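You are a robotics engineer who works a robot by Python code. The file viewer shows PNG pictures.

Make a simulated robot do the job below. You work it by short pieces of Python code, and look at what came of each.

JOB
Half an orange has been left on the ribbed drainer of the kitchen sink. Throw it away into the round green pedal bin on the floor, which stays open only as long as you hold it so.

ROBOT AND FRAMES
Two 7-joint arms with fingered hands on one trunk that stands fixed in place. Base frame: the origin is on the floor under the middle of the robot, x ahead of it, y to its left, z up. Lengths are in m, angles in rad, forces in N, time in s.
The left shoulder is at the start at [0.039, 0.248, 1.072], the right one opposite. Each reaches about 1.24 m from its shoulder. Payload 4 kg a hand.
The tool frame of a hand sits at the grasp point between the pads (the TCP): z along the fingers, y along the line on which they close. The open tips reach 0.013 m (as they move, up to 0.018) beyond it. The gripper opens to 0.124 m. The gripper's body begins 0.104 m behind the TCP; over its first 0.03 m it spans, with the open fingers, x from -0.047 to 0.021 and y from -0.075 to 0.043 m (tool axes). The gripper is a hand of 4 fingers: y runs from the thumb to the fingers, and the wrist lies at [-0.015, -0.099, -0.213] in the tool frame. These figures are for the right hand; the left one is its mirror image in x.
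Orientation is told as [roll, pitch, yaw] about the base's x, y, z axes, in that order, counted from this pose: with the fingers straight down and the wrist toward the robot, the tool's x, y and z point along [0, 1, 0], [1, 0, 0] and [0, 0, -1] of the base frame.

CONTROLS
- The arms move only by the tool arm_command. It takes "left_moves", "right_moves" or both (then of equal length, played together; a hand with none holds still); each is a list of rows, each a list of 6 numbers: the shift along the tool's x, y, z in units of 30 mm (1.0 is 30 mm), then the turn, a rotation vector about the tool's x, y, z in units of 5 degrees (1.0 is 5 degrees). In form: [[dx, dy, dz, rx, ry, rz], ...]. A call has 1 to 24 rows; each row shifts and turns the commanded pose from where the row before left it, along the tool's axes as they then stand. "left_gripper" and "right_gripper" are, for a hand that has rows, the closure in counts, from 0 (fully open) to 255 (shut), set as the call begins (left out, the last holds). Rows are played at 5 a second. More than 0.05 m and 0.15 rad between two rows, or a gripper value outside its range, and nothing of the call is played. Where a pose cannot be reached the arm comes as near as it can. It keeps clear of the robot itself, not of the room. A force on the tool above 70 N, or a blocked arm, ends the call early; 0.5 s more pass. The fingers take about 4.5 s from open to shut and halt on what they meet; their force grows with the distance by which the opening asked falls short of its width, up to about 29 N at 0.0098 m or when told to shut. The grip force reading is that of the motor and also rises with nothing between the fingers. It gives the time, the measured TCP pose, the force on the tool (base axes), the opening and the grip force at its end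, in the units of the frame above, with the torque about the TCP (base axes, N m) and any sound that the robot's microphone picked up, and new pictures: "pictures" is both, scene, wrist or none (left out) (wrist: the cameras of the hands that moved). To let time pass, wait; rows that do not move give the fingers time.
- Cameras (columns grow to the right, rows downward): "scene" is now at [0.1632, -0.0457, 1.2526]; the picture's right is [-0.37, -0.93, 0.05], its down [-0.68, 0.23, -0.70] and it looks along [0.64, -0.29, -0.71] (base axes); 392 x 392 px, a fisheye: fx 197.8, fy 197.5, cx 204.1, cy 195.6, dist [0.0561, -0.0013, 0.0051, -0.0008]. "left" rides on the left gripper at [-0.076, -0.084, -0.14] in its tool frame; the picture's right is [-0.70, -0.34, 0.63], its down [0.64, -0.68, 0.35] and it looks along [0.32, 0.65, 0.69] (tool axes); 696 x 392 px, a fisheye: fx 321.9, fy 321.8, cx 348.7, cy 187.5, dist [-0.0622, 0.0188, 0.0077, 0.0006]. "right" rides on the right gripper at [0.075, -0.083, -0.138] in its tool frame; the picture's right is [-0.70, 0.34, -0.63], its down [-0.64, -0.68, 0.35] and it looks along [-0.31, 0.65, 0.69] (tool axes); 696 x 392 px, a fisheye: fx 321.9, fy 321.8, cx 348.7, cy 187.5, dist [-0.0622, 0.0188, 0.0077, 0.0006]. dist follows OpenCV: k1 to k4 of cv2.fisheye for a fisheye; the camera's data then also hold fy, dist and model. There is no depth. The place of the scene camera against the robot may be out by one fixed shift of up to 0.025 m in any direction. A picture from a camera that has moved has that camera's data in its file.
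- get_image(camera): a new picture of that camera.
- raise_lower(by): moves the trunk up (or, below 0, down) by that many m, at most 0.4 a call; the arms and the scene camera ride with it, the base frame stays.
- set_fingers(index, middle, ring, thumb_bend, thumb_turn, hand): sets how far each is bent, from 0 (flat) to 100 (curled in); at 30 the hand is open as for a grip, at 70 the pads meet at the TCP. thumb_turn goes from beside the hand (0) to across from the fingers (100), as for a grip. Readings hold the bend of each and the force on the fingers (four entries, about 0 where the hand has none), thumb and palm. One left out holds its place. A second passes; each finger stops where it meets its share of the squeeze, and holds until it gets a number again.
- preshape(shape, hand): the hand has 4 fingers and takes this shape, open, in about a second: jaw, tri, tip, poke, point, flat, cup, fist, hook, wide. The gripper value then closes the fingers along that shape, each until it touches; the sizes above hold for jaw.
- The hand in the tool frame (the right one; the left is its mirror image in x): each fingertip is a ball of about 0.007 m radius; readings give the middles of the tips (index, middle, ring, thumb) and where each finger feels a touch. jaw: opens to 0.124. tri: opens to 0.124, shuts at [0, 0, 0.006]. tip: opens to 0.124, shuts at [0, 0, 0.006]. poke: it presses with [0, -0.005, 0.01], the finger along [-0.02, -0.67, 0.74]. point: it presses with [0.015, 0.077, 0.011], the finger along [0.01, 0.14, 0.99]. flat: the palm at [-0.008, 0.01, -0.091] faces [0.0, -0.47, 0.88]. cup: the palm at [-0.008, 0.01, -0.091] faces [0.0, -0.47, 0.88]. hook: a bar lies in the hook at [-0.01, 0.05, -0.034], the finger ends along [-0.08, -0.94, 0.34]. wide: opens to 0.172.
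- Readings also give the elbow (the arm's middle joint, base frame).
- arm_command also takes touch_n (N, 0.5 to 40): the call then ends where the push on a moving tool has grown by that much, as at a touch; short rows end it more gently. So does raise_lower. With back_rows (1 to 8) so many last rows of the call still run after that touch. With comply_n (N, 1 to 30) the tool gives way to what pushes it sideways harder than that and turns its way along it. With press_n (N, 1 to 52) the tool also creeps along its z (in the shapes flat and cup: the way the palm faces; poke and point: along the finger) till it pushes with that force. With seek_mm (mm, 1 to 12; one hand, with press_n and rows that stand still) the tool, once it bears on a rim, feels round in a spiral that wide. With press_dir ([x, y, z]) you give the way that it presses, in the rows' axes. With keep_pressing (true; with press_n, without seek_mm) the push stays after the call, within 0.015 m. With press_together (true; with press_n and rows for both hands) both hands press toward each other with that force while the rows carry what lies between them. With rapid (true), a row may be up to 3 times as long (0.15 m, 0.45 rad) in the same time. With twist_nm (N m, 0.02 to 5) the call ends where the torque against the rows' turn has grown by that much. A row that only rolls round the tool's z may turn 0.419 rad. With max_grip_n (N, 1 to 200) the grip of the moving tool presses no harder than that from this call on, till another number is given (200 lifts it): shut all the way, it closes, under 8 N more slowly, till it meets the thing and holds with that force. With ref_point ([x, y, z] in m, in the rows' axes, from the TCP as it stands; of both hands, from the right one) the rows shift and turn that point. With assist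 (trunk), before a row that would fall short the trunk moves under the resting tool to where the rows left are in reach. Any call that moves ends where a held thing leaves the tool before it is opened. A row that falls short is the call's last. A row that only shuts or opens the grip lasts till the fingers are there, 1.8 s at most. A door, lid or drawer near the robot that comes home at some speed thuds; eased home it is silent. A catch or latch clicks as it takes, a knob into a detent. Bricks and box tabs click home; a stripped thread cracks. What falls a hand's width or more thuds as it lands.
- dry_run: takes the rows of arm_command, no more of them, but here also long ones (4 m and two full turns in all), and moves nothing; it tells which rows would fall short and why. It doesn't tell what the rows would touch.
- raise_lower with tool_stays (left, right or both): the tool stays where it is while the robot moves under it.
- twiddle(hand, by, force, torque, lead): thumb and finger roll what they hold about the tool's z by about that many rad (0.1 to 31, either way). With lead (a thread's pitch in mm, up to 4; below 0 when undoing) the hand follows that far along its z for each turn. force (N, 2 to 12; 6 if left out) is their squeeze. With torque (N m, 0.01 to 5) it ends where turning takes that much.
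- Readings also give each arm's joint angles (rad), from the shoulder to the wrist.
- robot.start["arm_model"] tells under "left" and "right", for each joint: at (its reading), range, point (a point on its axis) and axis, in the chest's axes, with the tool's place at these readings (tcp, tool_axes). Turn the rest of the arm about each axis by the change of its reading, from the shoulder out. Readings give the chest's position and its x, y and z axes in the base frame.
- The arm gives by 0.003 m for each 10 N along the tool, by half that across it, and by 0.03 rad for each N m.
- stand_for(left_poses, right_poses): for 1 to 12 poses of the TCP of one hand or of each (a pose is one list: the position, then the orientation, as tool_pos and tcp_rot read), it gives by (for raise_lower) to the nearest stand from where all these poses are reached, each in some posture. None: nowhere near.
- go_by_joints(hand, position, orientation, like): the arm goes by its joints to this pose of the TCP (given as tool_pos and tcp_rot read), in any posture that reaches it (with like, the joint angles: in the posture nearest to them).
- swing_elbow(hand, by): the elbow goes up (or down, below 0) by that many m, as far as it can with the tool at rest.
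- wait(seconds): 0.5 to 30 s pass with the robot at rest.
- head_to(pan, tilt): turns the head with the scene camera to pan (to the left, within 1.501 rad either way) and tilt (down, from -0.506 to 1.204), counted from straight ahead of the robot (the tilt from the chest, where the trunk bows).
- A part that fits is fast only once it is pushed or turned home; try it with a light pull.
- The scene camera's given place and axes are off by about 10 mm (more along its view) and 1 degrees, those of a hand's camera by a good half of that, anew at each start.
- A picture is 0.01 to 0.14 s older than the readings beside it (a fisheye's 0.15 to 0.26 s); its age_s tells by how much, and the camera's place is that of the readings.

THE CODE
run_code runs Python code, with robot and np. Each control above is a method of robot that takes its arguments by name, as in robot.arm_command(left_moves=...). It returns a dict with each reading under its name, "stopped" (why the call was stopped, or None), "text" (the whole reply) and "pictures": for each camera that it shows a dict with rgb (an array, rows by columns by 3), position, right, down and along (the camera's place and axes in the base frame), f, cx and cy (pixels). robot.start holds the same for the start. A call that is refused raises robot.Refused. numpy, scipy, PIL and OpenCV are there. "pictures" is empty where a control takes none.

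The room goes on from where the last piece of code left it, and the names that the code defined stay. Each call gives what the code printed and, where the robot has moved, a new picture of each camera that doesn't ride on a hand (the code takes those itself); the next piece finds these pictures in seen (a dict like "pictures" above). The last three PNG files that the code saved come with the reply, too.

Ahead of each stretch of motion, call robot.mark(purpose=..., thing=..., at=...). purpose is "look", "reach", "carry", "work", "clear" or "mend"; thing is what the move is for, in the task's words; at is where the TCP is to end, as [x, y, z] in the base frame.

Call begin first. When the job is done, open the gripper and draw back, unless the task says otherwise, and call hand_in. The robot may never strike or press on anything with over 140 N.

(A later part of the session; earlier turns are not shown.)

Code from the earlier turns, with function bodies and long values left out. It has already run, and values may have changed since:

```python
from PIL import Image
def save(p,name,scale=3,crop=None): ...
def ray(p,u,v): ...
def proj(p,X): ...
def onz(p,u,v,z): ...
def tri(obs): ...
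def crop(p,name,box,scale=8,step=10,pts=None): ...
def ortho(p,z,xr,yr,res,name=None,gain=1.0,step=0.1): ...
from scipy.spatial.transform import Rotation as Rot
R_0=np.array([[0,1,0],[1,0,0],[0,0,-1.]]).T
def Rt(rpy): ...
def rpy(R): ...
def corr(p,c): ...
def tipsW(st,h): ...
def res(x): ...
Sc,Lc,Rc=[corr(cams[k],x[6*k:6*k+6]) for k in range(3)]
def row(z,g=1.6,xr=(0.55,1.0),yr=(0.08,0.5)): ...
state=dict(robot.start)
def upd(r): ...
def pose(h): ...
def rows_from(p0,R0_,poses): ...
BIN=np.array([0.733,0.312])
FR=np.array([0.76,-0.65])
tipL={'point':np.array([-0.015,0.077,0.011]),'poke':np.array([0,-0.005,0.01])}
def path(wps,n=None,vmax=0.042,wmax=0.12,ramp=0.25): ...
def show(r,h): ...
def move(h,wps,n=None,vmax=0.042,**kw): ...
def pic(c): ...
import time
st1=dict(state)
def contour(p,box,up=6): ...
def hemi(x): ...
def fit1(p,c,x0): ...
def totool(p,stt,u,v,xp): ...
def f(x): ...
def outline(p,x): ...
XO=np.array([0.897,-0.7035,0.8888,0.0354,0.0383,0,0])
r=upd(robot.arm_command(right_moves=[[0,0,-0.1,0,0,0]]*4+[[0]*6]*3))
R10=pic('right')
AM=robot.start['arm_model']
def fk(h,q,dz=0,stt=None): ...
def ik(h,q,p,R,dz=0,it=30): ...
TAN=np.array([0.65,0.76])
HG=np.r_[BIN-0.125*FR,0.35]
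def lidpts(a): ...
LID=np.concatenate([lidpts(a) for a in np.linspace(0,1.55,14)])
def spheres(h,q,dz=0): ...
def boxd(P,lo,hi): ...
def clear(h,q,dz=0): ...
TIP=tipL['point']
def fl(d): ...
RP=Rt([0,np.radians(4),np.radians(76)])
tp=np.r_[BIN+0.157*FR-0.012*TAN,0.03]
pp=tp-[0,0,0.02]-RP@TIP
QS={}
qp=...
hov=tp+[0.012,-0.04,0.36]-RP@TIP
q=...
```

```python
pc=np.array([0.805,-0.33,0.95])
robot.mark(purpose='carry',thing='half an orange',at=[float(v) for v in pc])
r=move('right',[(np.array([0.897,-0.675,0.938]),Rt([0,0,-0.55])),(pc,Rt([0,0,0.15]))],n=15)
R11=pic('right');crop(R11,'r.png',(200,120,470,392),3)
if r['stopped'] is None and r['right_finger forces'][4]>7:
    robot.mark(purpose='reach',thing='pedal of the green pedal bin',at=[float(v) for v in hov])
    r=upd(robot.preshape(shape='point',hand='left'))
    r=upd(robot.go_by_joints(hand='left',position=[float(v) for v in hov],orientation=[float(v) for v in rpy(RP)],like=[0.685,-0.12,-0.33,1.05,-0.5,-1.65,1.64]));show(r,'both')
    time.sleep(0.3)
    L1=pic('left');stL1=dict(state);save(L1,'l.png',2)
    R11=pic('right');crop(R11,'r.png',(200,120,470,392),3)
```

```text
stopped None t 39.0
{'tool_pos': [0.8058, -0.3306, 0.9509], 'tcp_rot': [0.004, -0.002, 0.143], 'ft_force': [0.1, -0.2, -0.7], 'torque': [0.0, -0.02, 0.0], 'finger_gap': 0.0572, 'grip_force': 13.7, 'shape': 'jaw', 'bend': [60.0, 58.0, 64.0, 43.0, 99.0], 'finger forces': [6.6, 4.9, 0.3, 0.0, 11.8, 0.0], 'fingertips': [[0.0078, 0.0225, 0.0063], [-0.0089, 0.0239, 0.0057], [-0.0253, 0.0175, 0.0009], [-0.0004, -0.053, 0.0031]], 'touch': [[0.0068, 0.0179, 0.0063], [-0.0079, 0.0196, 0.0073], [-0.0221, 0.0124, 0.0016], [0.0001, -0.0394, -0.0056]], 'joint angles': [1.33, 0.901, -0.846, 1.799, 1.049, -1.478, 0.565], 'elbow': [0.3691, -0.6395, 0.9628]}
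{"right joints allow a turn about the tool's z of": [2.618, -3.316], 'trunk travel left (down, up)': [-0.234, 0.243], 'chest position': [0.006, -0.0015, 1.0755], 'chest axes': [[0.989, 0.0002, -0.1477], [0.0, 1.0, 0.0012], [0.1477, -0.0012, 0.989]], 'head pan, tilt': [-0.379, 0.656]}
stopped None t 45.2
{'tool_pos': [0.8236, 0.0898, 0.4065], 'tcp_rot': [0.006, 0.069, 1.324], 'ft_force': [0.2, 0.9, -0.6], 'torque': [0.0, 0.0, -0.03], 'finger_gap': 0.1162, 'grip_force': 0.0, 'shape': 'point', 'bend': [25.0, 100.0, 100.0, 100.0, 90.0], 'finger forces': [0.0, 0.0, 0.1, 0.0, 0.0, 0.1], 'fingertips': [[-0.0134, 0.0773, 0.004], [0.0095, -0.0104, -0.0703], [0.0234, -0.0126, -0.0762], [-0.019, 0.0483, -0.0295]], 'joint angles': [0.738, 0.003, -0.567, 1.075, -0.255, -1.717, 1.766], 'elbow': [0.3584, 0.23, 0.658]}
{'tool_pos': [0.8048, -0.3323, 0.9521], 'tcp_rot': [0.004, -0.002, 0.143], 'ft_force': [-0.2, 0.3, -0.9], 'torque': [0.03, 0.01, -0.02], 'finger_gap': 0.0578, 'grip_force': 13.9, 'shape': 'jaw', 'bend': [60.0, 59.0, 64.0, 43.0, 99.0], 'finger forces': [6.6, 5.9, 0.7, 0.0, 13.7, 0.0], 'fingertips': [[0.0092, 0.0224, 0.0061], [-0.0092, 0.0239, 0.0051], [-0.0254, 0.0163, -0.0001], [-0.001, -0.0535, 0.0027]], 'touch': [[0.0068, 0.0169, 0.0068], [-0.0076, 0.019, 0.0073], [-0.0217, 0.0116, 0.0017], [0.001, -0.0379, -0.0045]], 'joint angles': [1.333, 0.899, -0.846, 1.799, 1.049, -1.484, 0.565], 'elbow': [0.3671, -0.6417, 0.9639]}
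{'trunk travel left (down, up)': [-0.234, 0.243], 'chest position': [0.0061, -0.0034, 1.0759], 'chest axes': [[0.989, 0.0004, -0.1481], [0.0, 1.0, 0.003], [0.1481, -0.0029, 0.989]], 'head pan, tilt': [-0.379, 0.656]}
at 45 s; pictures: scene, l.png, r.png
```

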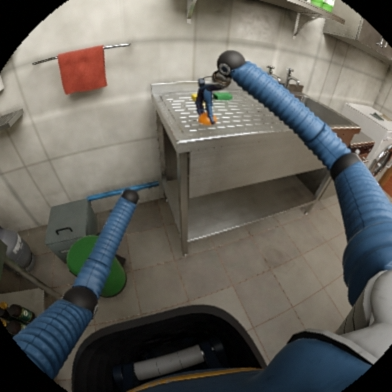

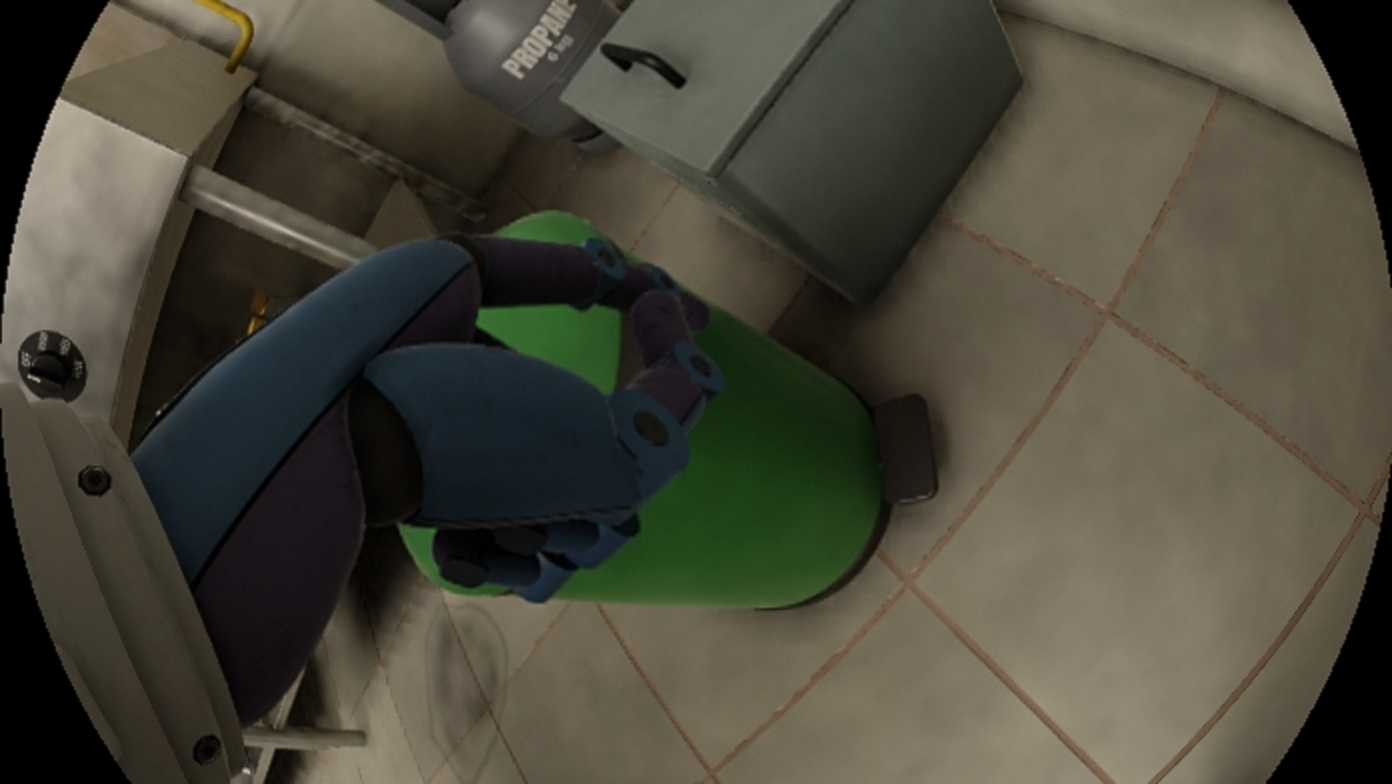

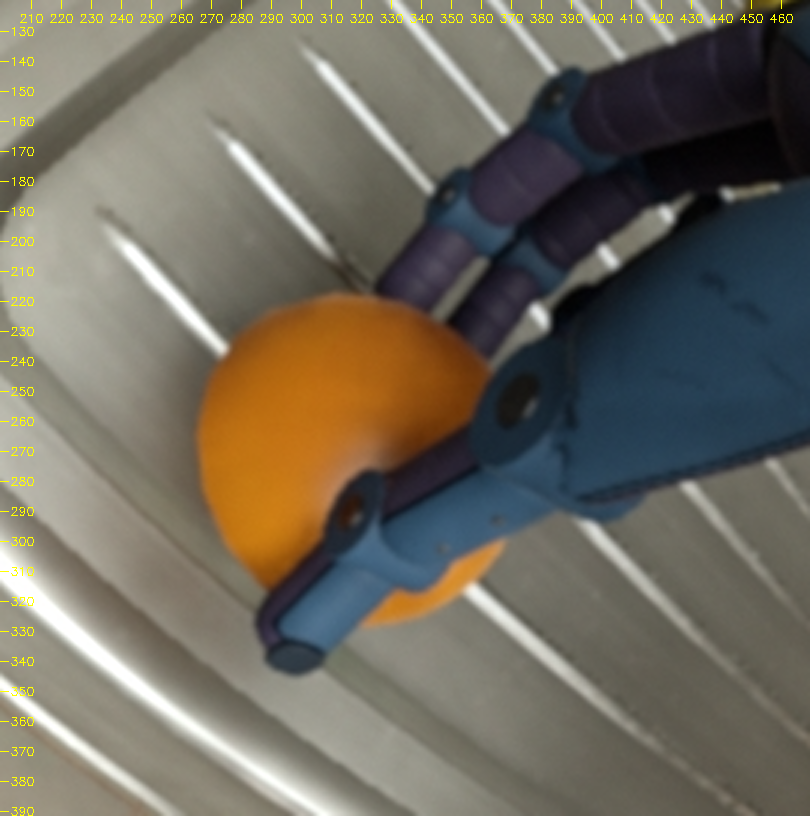

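```python
crop(L1,'l.png',(400,170,500,310),7,pts=[[0.8967,0.2378,0.0301],[0.8359,0.1666,0.0376],tp,[0.755,0.1456,0]])
for nm,a,b,c in(('p1',(527.5,293.5),(107,133.7),(462.3,196)),('p2',(549.9,294.3),(107.8,153.5),(468.5,247))):
    print(nm,tri([(Lc,*a),(Rc,*b),(L1,*c)]))
print(onz(L1,454.5,290.5,0),onz(L1,555,156,0))
Image.fromarray(np.hstack([ortho(p,0.035,(0.74,0.94),(0.11,0.31),0.0005,'b.png',2,0.05) for p in (Lc,Rc,L1)])).save('b.png')
RD=Rt([0,0,np.radians(75)]);pw=np.array([0.765,0.215,0.86])
wR=[(np.array([0.785,-0.10,0.95]),Rt([0,0,0.65])),(pw,RD)]
q=state['right_joint angles']
ql=state['left_joint angles']
def armgap(q,ql,dz=0):
    A,ra=spheres('right',q,dz);B,rb=spheres('left',ql,dz);return round(float((np.linalg.norm(A[:,None]-B,axis=2)-ra[:,None]-rb).min()),3)
for p,R in path([pose('right')]+wR,8): q,er=ik('right',q,p,R);print(p,q,fk('right',q)[2][3],fl(clear('right',q)),armgap(q,ql))
pd=np.array([0.745,0.305,0.33])
for p,R in path([(pw-[0,0,.234],RD),(pd+[0,-0.005,0.12],RD),(pd,RD)],6): q,er=ik('right',q,p,R,-.234);print(p,q,fk('right',q,-.234)[2][3],fl(clear('right',q,-.234)),armgap(q,QS[-0.6],-.234))
print(robot.dry_run(right_moves=rows_from(*pose('right'),path([pose('right')]+wR,22)))['text'])
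```

```text
p1 (array([0.8918, 0.2364, 0.0442]), [0.0039, 0.0023, 0.0031])
p2 (array([0.8321, 0.1658, 0.0492]), [0.0036, 0.0039, 0.0042])
[0.7504 0.1526 0.    ] [1.0515 0.1487 0.    ]
[ 0.8027 -0.3088  0.9532] [ 1.3327  0.8701 -0.8551  1.7957  1.0569 -1.4734  0.5415] [ 0.3797 -0.6294  0.9609] {'binarm': 0.864, 'binhand': 0.78, 'lid': 0.699, 'sink': 0.068} 0.416
[ 0.7965 -0.2385  0.9556] [ 1.352   0.7892 -0.8767  1.8093  1.0868 -1.4719  0.4837] [ 0.4095 -0.599   0.9564] {'binarm': 0.832, 'binhand': 0.737, 'lid': 0.643, 'sink': 0.071} 0.37
[ 0.7886 -0.1454  0.9541] [ 1.3742  0.6702 -0.9115  1.7996  1.1241 -1.4588  0.3949] [ 0.4486 -0.55    0.9507] {'binarm': 0.791, 'binhand': 0.683, 'lid': 0.571, 'sink': 0.078} 0.32
[ 0.7816 -0.0536  0.9428] [ 1.3862  0.544  -0.9532  1.76    1.1535 -1.4298  0.2946] [ 0.4826 -0.4933  0.9433] {'binarm': 0.746, 'binhand': 0.631, 'lid': 0.498, 'sink': 0.134} 0.28
[0.7755 0.0368 0.9211] [ 1.3877  0.4134 -0.9998  1.6896  1.1785 -1.3871  0.1762] [ 0.5091 -0.4304  0.9336] {'binarm': 0.697, 'binhand': 0.58, 'lid': 0.426, 'sink': 0.124} 0.253
[0.7701 0.1261 0.8923] [ 1.3841  0.2769 -1.0473  1.5835  1.2115 -1.3382  0.0269] [ 0.5273 -0.3613  0.9241] {'binarm': 0.649, 'binhand': 0.535, 'lid': 0.356, 'sink': 0.101} 0.236
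[0.7663 0.1928 0.8682] [ 1.3812  0.1683 -1.0803  1.4768  1.2451 -1.3036 -0.1075] [ 0.5352 -0.3049  0.9188] {'binarm': 0.616, 'binhand': 0.508, 'lid': 0.31, 'sink': 0.096} 0.236
[0.765 0.215 0.86 ] [ 1.3804  0.1303 -1.09    1.4354  1.2581 -1.2935 -0.1571] [ 0.5367 -0.285   0.9175] {'binarm': 0.606, 'binhand': 0.5, 'lid': 0.296, 'sink': 0.099} 0.24
[0.762  0.2275 0.6065] [ 1.363   0.1147 -1.1059  1.4243  1.2379 -1.2719 -0.1552] [ 0.5342 -0.2767  0.6742] {'binarm': 0.352, 'binhand': 0.246, 'lid': 0.067, 'sink': 0.087} 0.305
[0.7535 0.2628 0.5473] [ 1.3112  0.0673 -1.152   1.3791  1.1809 -1.206  -0.1565] [ 0.5252 -0.2513  0.6472] {'binarm': 0.292, 'binhand': 0.187, 'lid': 0.002, 'sink': 0.108} 0.265
[0.7471 0.2902 0.486 ] [ 1.2579  0.0257 -1.1931  1.3199  1.1331 -1.1372 -0.1728] [ 0.5134 -0.2289  0.6206] {'binarm': 0.23, 'binhand': 0.126, 'lid': -0.015, 'sink': 0.128} 0.225
[0.7442 0.3041 0.4211] [ 1.2014 -0.0017 -1.2271  1.2528  1.0995 -1.0646 -0.2097] [ 0.4991 -0.2142  0.5936] {'binarm': 0.165, 'binhand': 0.061, 'lid': -0.043, 'sink': 0.145} 0.174
[0.7446 0.3057 0.353 ] [ 1.1436 -0.0184 -1.2532  1.1749  1.083  -0.9875 -0.2693] [ 0.4832 -0.2052  0.5671] {'binarm': 0.097, 'binhand': -0.007, 'lid': -0.045, 'sink': 0.158} 0.123
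[0.745 0.305 0.33 ] [ 1.1249 -0.0246 -1.2602  1.1443  1.0815 -0.9608 -0.2939] [ 0.4777 -0.2019  0.5588] {'binarm': 0.074, 'binhand': -0.025, 'lid': -0.041, 'sink': 0.163} 0.107
every row is in reach
right fingertips at the last pose, as now bent (base frame): [[0.761, 0.239, 0.853], [0.779, 0.236, 0.854], [0.793, 0.225, 0.859], [0.751, 0.164, 0.856]]
at 45 s; pictures: scene, l.png, b.png
```

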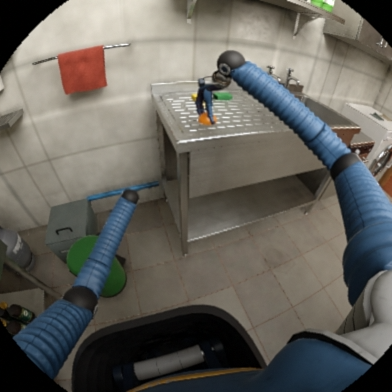

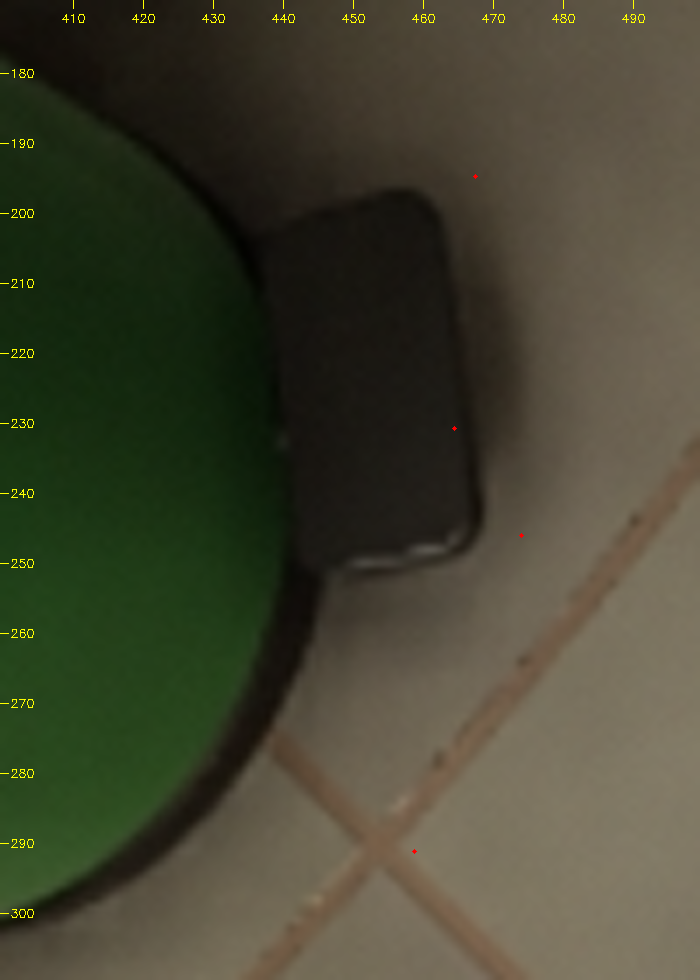

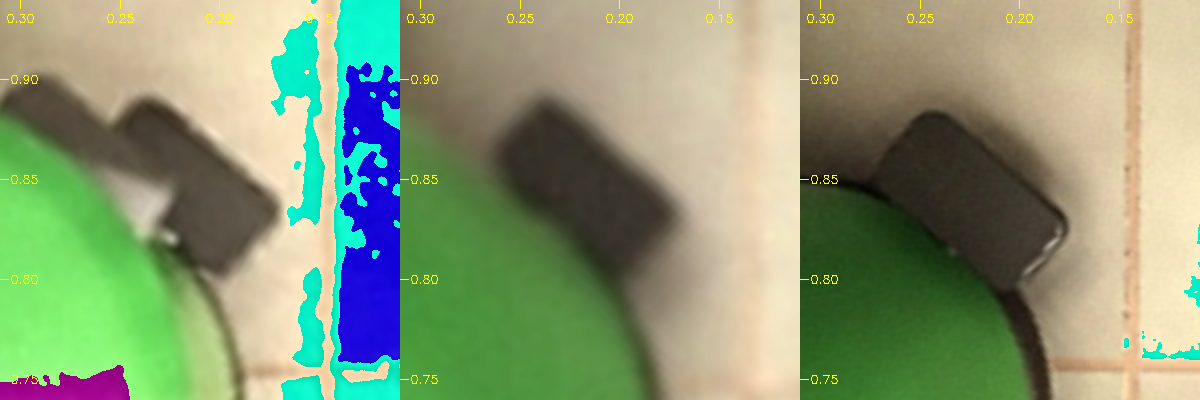

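```python
robot.mark(purpose='carry',thing='half an orange',at=[float(v) for v in pw])
r=move('right',wR,n=22)
if r['stopped'] is None and r['right_finger forces'][4]>7:
    print(fl(clear('right',r['right_joint angles'],-.23)),fl(clear('left',r['left_joint angles'],-.23)),r['left_fingertips'])
    if clear('right',r['right_joint angles'],-.23)['sink']>0.05:
        robot.mark(purpose='reach',thing='pedal of the green pedal bin',at=[float(v) for v in hov-[0,0,0.23]])
        r=upd(robot.raise_lower(by=-0.23));show(r,'both')
time.sleep(0.3)
L2=pic('left');stL2=dict(state);save(L2,'l.png',2)
R12=pic('right');save(R12,'r.png',2)
```

```text
stopped None t 50.7
{'tool_pos': [0.7636, 0.2157, 0.8597], 'tcp_rot': [0.006, 0.003, 1.308], 'ft_force': [0.7, 0.2, -1.1], 'torque': [0.02, -0.01, -0.03], 'finger_gap': 0.0585, 'grip_force': 13.9, 'shape': 'jaw', 'bend': [60.0, 59.0, 65.0, 43.0, 99.0], 'finger forces': [6.5, 5.7, 0.5, 0.0, 12.2, 0.0], 'fingertips': [[0.009, 0.0215, 0.0047], [-0.0094, 0.0231, 0.0057], [-0.0254, 0.0155, -0.0004], [0.0005, -0.0524, 0.0035]], 'touch': [[0.008, 0.0177, 0.0067], [-0.0065, 0.0203, 0.0056], [-0.0218, 0.0111, 0.0008], [0.0017, -0.0403, -0.0045]], 'joint angles': [1.381, 0.133, -1.082, 1.457, 1.251, -1.307, -0.14], 'elbow': [0.5379, -0.2863, 0.9205]}
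{"right joints allow a turn about the tool's z of": [3.316, -2.618], 'trunk travel left (down, up)': [-0.234, 0.243], 'chest position': [0.0072, -0.0003, 1.0749], 'chest axes': [[0.9889, 0.0, -0.1489], [0.0, 1.0, -0.0002], [0.1489, 0.0002, 0.9889]], 'head pan, tilt': [-0.379, 0.656]}
{'binarm': 0.382, 'binhand': 0.275, 'lid': 0.093, 'sink': 0.082} {'binarm': 0.075, 'binhand': 0.055, 'lid': 0.07, 'sink': 0.164} [[-0.0134, 0.0773, 0.004], [0.0095, -0.0104, -0.0703], [0.0234, -0.0126, -0.0762], [-0.019, 0.0483, -0.0295]]
stopped None t 54.2
{'tool_pos': [0.8237, 0.0907, 0.178], 'tcp_rot': [0.001, 0.067, 1.325], 'ft_force': [-0.1, 0.9, 0.7], 'torque': [0.01, 0.03, 0.01], 'finger_gap': 0.1162, 'grip_force': 0.0, 'shape': 'point', 'bend': [25.0, 100.0, 100.0, 100.0, 90.0], 'finger forces': [0.0, 0.0, 0.0, 0.1, 0.0, 0.0], 'fingertips': [[-0.0134, 0.0773, 0.004], [0.0095, -0.0104, -0.0703], [0.0234, -0.0126, -0.0762], [-0.019, 0.0483, -0.0295]], 'joint angles': [0.993, 0.04, -0.55, 1.382, -0.314, -1.887, 1.716], 'elbow': [0.3709, 0.249, 0.3481]}
{'tool_pos': [0.7622, 0.2174, 0.63], 'tcp_rot': [0.005, 0.003, 1.309], 'ft_force': [-0.6, -0.5, -1.9], 'torque': [0.0, 0.0, -0.01], 'finger_gap': 0.0583, 'grip_force': 14.0, 'shape': 'jaw', 'bend': [60.0, 59.0, 65.0, 43.0, 99.0], 'finger forces': [8.0, 6.1, 0.6, 0.0, 13.9, 0.0], 'fingertips': [[0.0083, 0.0228, 0.0053], [-0.0094, 0.0231, 0.0057], [-0.0268, 0.0145, -0.0016], [0.0016, -0.0531, 0.0033]], 'touch': [[0.0085, 0.0186, 0.0065], [-0.0078, 0.0193, 0.0066], [-0.0219, 0.0106, 0.001], [0.0021, -0.0388, -0.0053]], 'joint angles': [1.616, 0.049, -0.853, 1.644, 1.065, -1.569, -0.073], 'elbow': [0.582, -0.2462, 0.5775]}
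{'trunk travel left (down, up)': [-0.004, 0.473], 'chest position': [0.0827, 0.0008, 0.8174], 'chest axes': [[0.8592, -0.0003, -0.5117], [0.0, 1.0, -0.0005], [0.5117, 0.0004, 0.8592]], 'head pan, tilt': [-0.379, 0.656]}
at 54 s; pictures: scene, l.png, r.png
```

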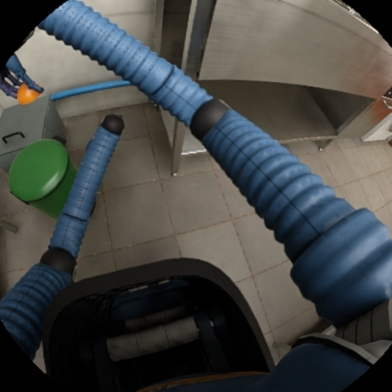

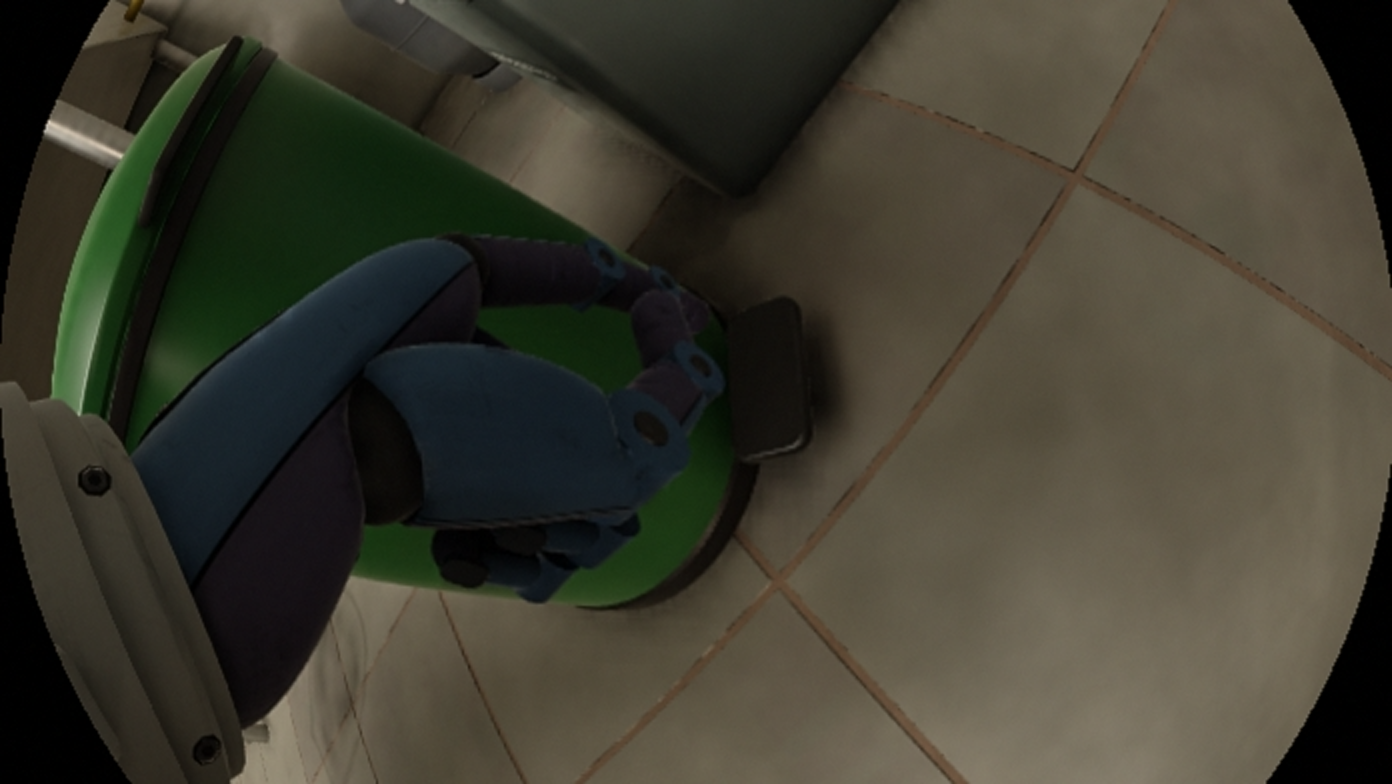

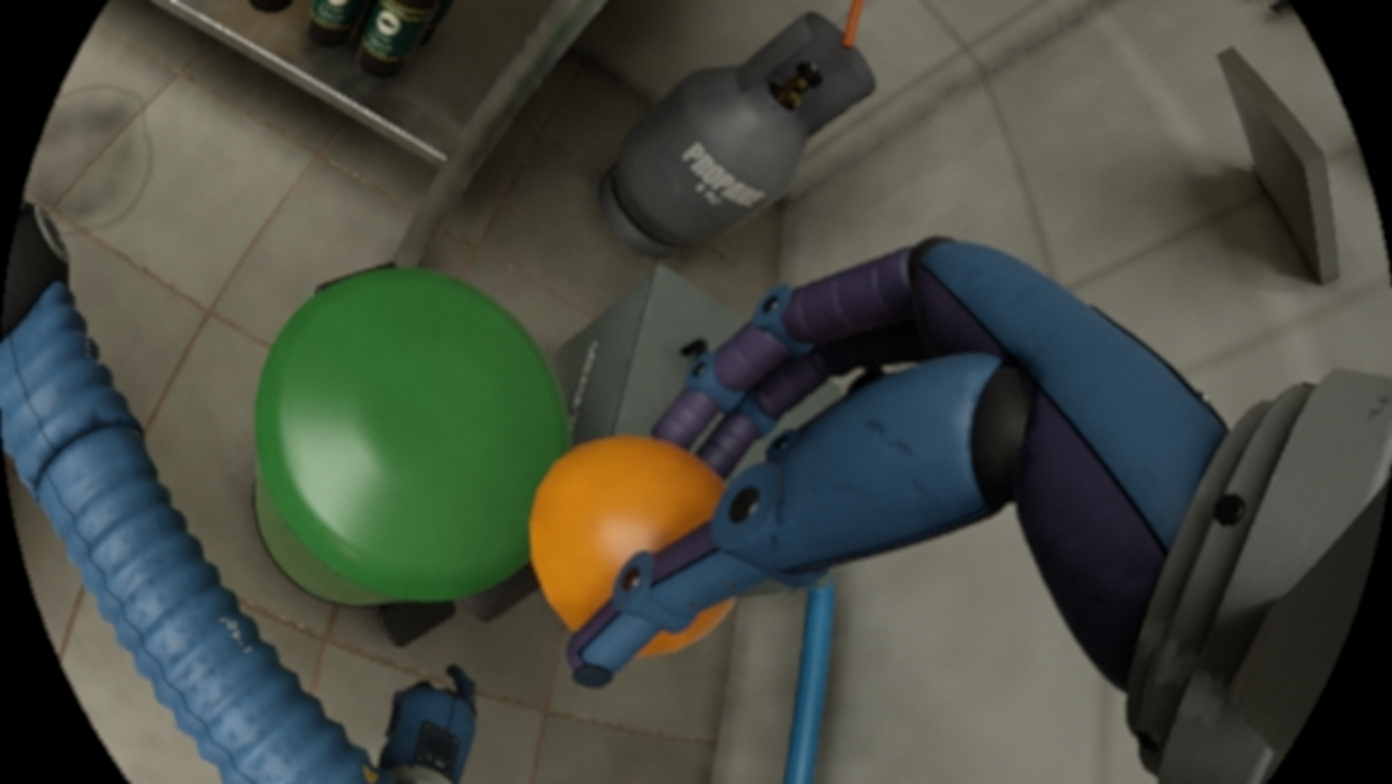

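```python
crop(L2,'l.png',(300,120,430,250),7,pts=tipsW(stL2,'left'))
print('glint',tri([(L1,460.5,248),(L2,394.5,224.5)]),'tile',tri([(L1,453.7,289.7),(L2,389.3,291.3)]),tri([(L1,554.5,155.7),(L2,537.5,88)]))
Image.fromarray(np.vstack([np.hstack([ortho(p,z,(0.74,0.94),(0.11,0.31),0.0005,'b.png',1.8,0.05) for p in (L1,L2,R12)]) for z in(0.03,0.04)])).save('b.png')
ortho(R12,0.355,(0.55,0.95),(0.1,0.5),0.0005,'a.png',1.5,0.05)
print(tipsW(stL2,'left'))
TIP=np.array([-0.0134,0.0783,0.011])
tp=np.array([0.839,0.208,0.035])
q=state['left_joint angles']
ps=path([pose('left'),(tp+[0,0,0.03]-RP@TIP,RP),(tp-[0,0,0.025]-RP@TIP,RP)],6)
for p,R in ps: q,er=ik('left',q,p,R);print(q,fk('left',q)[2][3],fl(clear('left',q)))
print(robot.dry_run(left_moves=rows_from(*pose('left'),ps))['text'])
```

```text
glint (array([0.8151, 0.1896, 0.02  ]), [0.0014, 0.0014]) tile (array([ 0.7462,  0.156 , -0.0104]), [0.0026, 0.0026]) (array([ 1.0573,  0.1579, -0.0234]), [0.0023, 0.0023])
[[0.8554 0.162  0.1688]
 [0.8132 0.0875 0.2488]
 [0.7993 0.0891 0.2549]
 [0.8544 0.1347 0.2042]]
[ 0.9844  0.0439 -0.5493  1.3607 -0.3122 -1.8601  1.7237] [0.3681 0.2534 0.3463] {'binarm': 0.058, 'binhand': 0.049, 'lid': 0.056, 'sink': 0.169}
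[ 0.9573  0.0648 -0.5427  1.3421 -0.3059 -1.808   1.7354] [0.3557 0.2645 0.3398] {'binarm': 0.048, 'binhand': 0.03, 'lid': 0.045, 'sink': 0.187}
[ 0.9371  0.0779 -0.5386  1.3078 -0.3016 -1.7514  1.7512] [0.3463 0.2714 0.3352] {'binarm': 0.041, 'binhand': 0.015, 'lid': 0.041, 'sink': 0.202}
[ 0.9278  0.0785 -0.5389  1.2501 -0.3015 -1.689   1.7737] [0.342  0.2717 0.3331] {'binarm': 0.038, 'binhand': 0.007, 'lid': 0.047, 'sink': 0.209}
[ 0.9311  0.0656 -0.5439  1.166  -0.306  -1.6201  1.8036] [0.3436 0.2648 0.3336] {'binarm': 0.04, 'binhand': 0.007, 'lid': 0.061, 'sink': 0.209}
[ 0.934   0.0597 -0.546   1.1344 -0.308  -1.5961  1.8144] [0.3449 0.2617 0.3342] {'binarm': 0.041, 'binhand': 0.008, 'lid': 0.066, 'sink': 0.208}
every row is in reach
left fingertips at the last pose, as now bent (base frame): [[0.839, 0.206, 0.015], [0.797, 0.132, 0.095], [0.782, 0.134, 0.101], [0.837, 0.18, 0.051]]
at 54 s; pictures: scene, l.png, b.png, a.png
```

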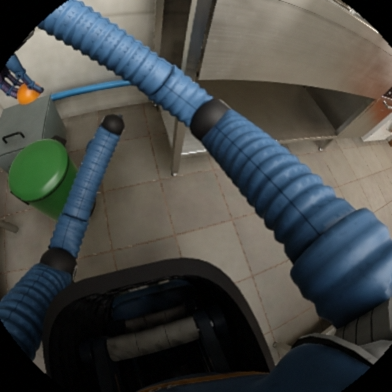

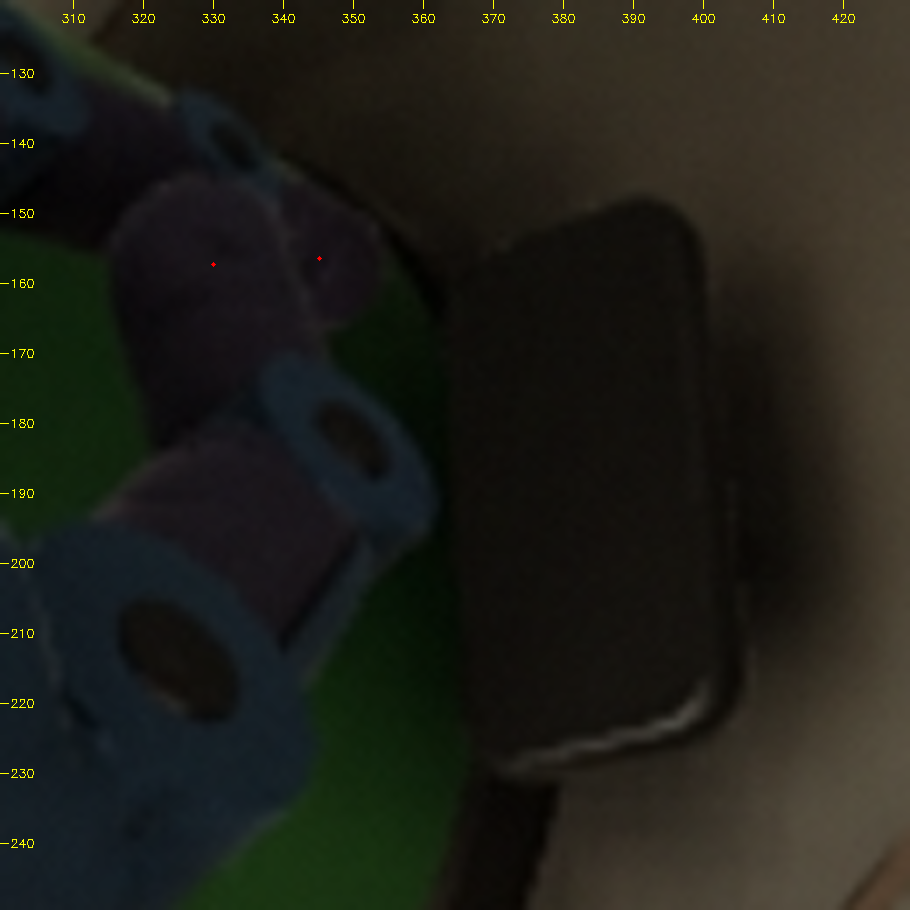

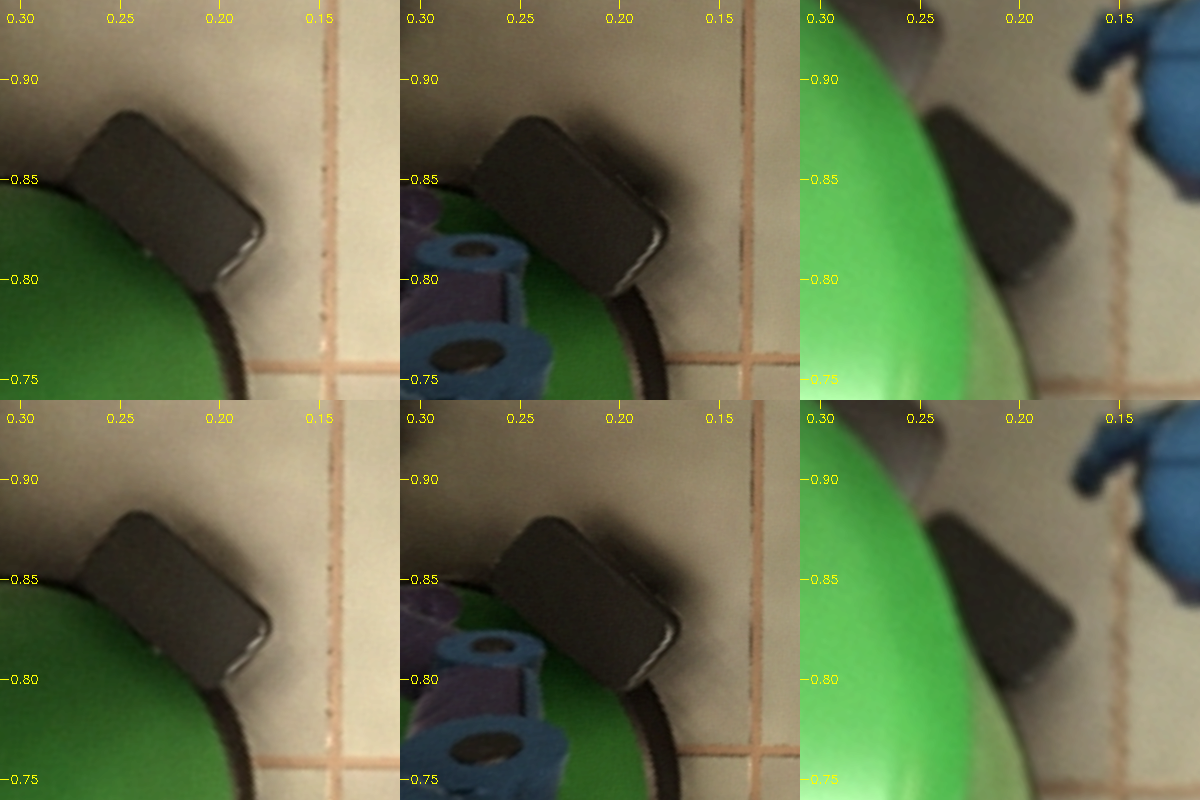

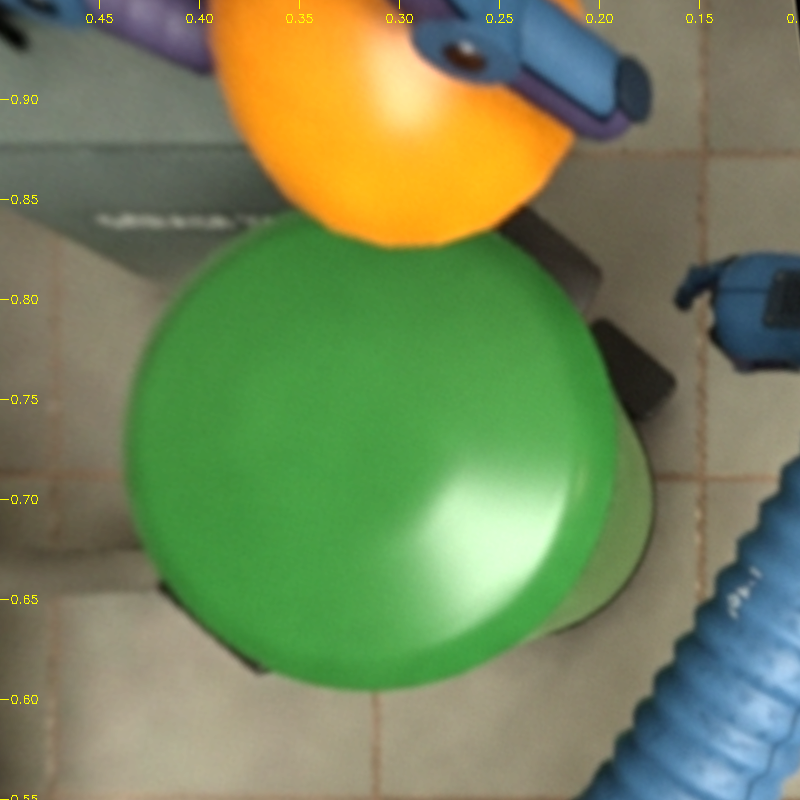

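```python
BIN=np.array([0.729,0.314]);RP=Rt([0,np.radians(3),np.radians(78)])
tp=np.array([0.839,0.2105,0.033])
robot.mark(purpose='reach',thing='pedal of the green pedal bin',at=[float(v) for v in tp-RP@TIP])
r=move('left',[(tp+[0.003,-0.007,0.06]-RP@TIP,RP),(tp+[0,0,0.014]-RP@TIP,RP)],n=8)
if r['stopped'] is None and np.linalg.norm(r['left_ft_force'])<3:
    robot.mark(purpose='work',thing='pedal of the green pedal bin',at=[float(v) for v in tp-[0,0,0.02]-RP@TIP])
    r=move('left',[(tp-[0,0,0.014]-RP@TIP,RP)],n=9,touch_n=22)
time.sleep(0.3)
print(tipsW(state,'left'))
L3=pic('left');save(L3,'l.png',2)
R13=pic('right');save(R13,'r.png',2)
```

```text
stopped None t 56.2
{'tool_pos': [0.8107, 0.1374, 0.0625], 'tcp_rot': [-0.002, 0.055, 1.364], 'ft_force': [0.0, -0.7, 0.6], 'torque': [0.0, 0.01, 0.0], 'finger_gap': 0.1162, 'grip_force': 0.0, 'shape': 'point', 'bend': [25.0, 100.0, 100.0, 100.0, 90.0], 'finger forces': [0.0, 0.1, 0.1, 0.0, 0.1, 0.0], 'fingertips': [[-0.0134, 0.0773, 0.004], [0.0095, -0.0104, -0.0703], [0.0234, -0.0126, -0.0762], [-0.019, 0.0483, -0.0295]], 'joint angles': [0.932, 0.066, -0.529, 1.223, -0.325, -1.689, 1.808], 'elbow': [0.3423, 0.2644, 0.3358]}
{"left joints allow a turn about the tool's z of": [4.887, -1.745], 'trunk travel left (down, up)': [-0.004, 0.473], 'chest position': [0.0826, 0.001, 0.8175], 'chest axes': [[0.8593, -0.0003, -0.5114], [0.0, 1.0, -0.0007], [0.5114, 0.0006, 0.8593]], 'head pan, tilt': [-0.379, 0.656]}
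stopped None t 58.5
{'tool_pos': [0.8108, 0.1358, 0.0361], 'tcp_rot': [-0.005, 0.019, 1.364], 'ft_force': [-2.1, 0.4, 10.5], 'torque': [0.91, -0.31, 0.21], 'finger_gap': 0.0, 'grip_force': 0.0, 'shape': 'point', 'bend': [24.0, 100.0, 100.0, 100.0, 90.0], 'finger forces': [11.0, 0.0, 0.0, 0.1, 0.0, 0.0], 'fingertips': [[-0.0154, 0.0799, 0.0045], [0.0095, -0.0104, -0.0703], [0.0234, -0.0126, -0.0762], [-0.019, 0.0483, -0.0295]], 'touch': [[-0.0121, 0.0838, 0.0094], None, None, None], 'joint angles': [0.937, 0.049, -0.545, 1.152, -0.361, -1.648, 1.843], 'elbow': [0.3435, 0.2538, 0.3371]}
{"left joints allow a turn about the tool's z of": [4.887, -1.571], 'trunk travel left (down, up)': [-0.004, 0.473], 'chest position': [0.082, -0.0, 0.8175], 'chest axes': [[0.8597, 0.0, -0.5109], [-0.0003, 1.0, -0.0004], [0.5109, 0.0005, 0.8597]], 'head pan, tilt': [-0.379, 0.656], 'heard': 'click'}
[[0.8423 0.2107 0.0302]
 [0.7993 0.129  0.1065]
 [0.7852 0.1298 0.1124]
 [0.8393 0.1797 0.0648]]
at 59 s; pictures: scene, l.png, r.png
```

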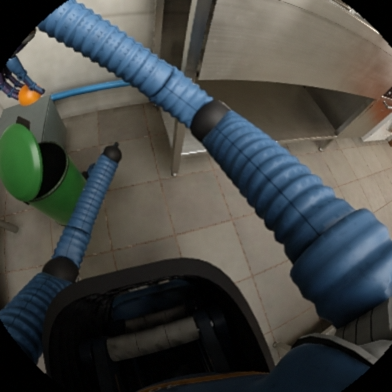

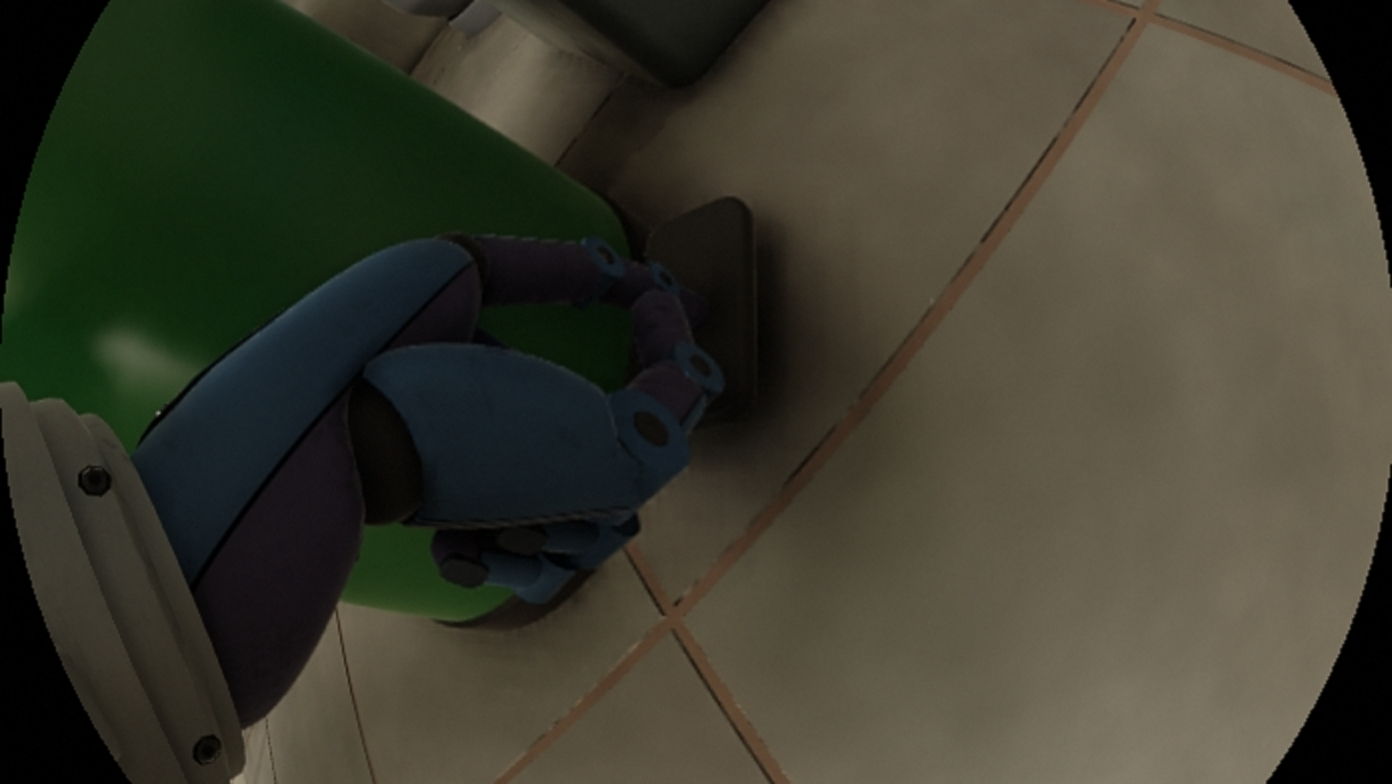

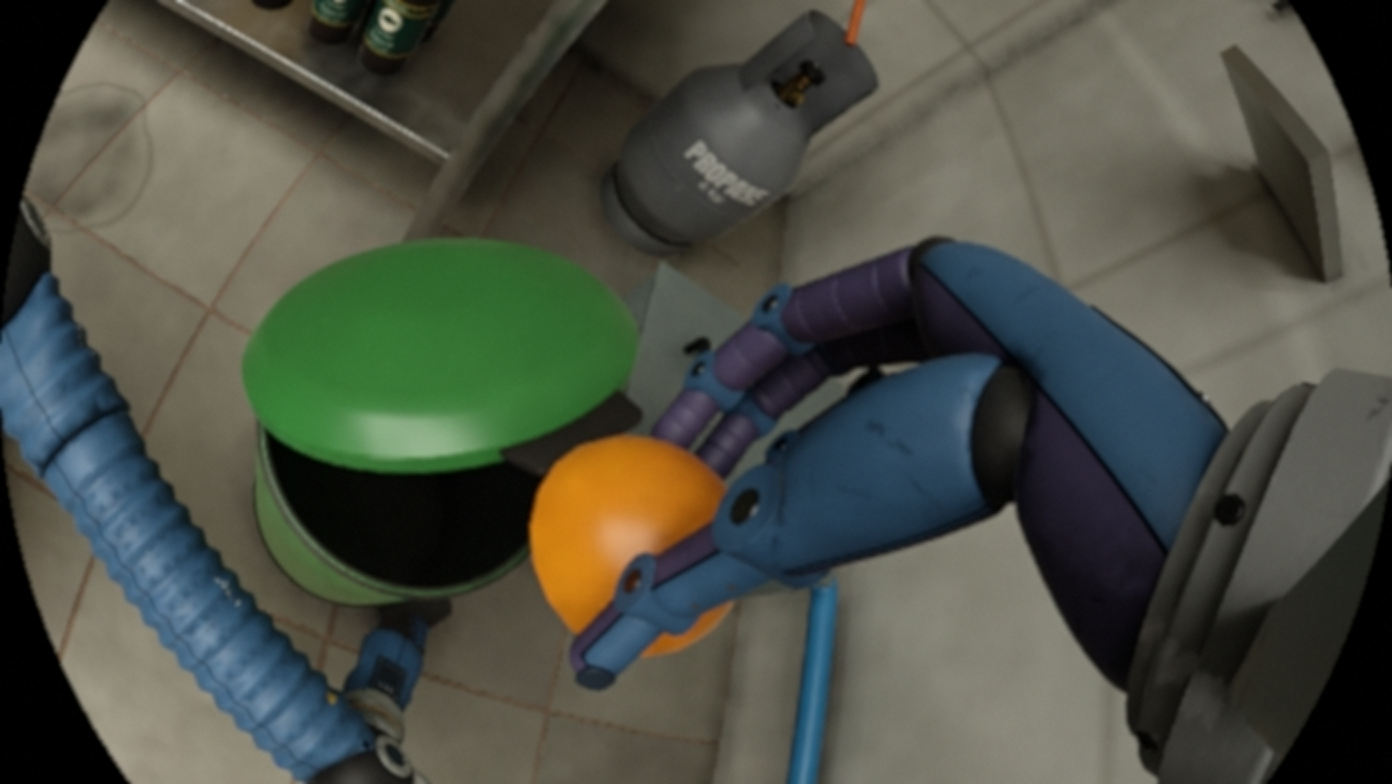

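```python
def wrow(R,d): return [float(v) for v in R.T@np.array(d)/0.03]+[0,0,0]
robot.mark(purpose='work',thing='pedal of the green pedal bin',at=[0.810,0.137,0.025])
r=upd(robot.arm_command(left_moves=[wrow(RP,[-0.0002,0.0002,-0.0016])]*7,touch_n=5));show(r,'left')
time.sleep(0.3)
print(tipsW(state,'left'))
L3=pic('left');crop(L3,'l.png',(250,60,450,260),4)
R13=pic('right');save(R13,'r.png',2)
S13=pic('scene');crop(S13,'s.png',(0,70,140,240),6,pts=lidpts(1.3)[:40])
```

```text
stopped None t 60.9
{'tool_pos': [0.8097, 0.1373, 0.0259], 'tcp_rot': [-0.008, 0.018, 1.36], 'ft_force': [1.8, 2.1, 13.9], 'torque': [1.02, -0.41, -0.03], 'finger_gap': 0.0, 'grip_force': 0.1, 'shape': 'point', 'bend': [25.0, 100.0, 100.0, 100.0, 90.0], 'finger forces': [13.2, 0.1, 0.0, 0.1, 0.0, 0.1], 'fingertips': [[-0.0149, 0.0772, 0.0042], [0.0095, -0.0104, -0.0703], [0.0234, -0.0126, -0.0762], [-0.019, 0.0483, -0.0295]], 'touch': [[-0.0114, 0.083, 0.0085], None, None, None], 'joint angles': [0.935, 0.047, -0.543, 1.129, -0.365, -1.621, 1.848], 'elbow': [0.3435, 0.2538, 0.3371]}
{"left joints allow a turn about the tool's z of": [4.712, -1.571], 'trunk travel left (down, up)': [-0.004, 0.473], 'chest position': [0.0817, -0.0001, 0.8177], 'chest axes': [[0.86, -0.0002, -0.5103], [0.0001, 1.0, -0.0003], [0.5103, 0.0002, 0.86]], 'head pan, tilt': [-0.379, 0.656]}
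[[0.8404 0.2096 0.0204]
 [0.7979 0.1305 0.0963]
 [0.7839 0.1313 0.1021]
 [0.8383 0.1811 0.0547]]
at 61 s; pictures: scene, l.png, r.png, s.png
```

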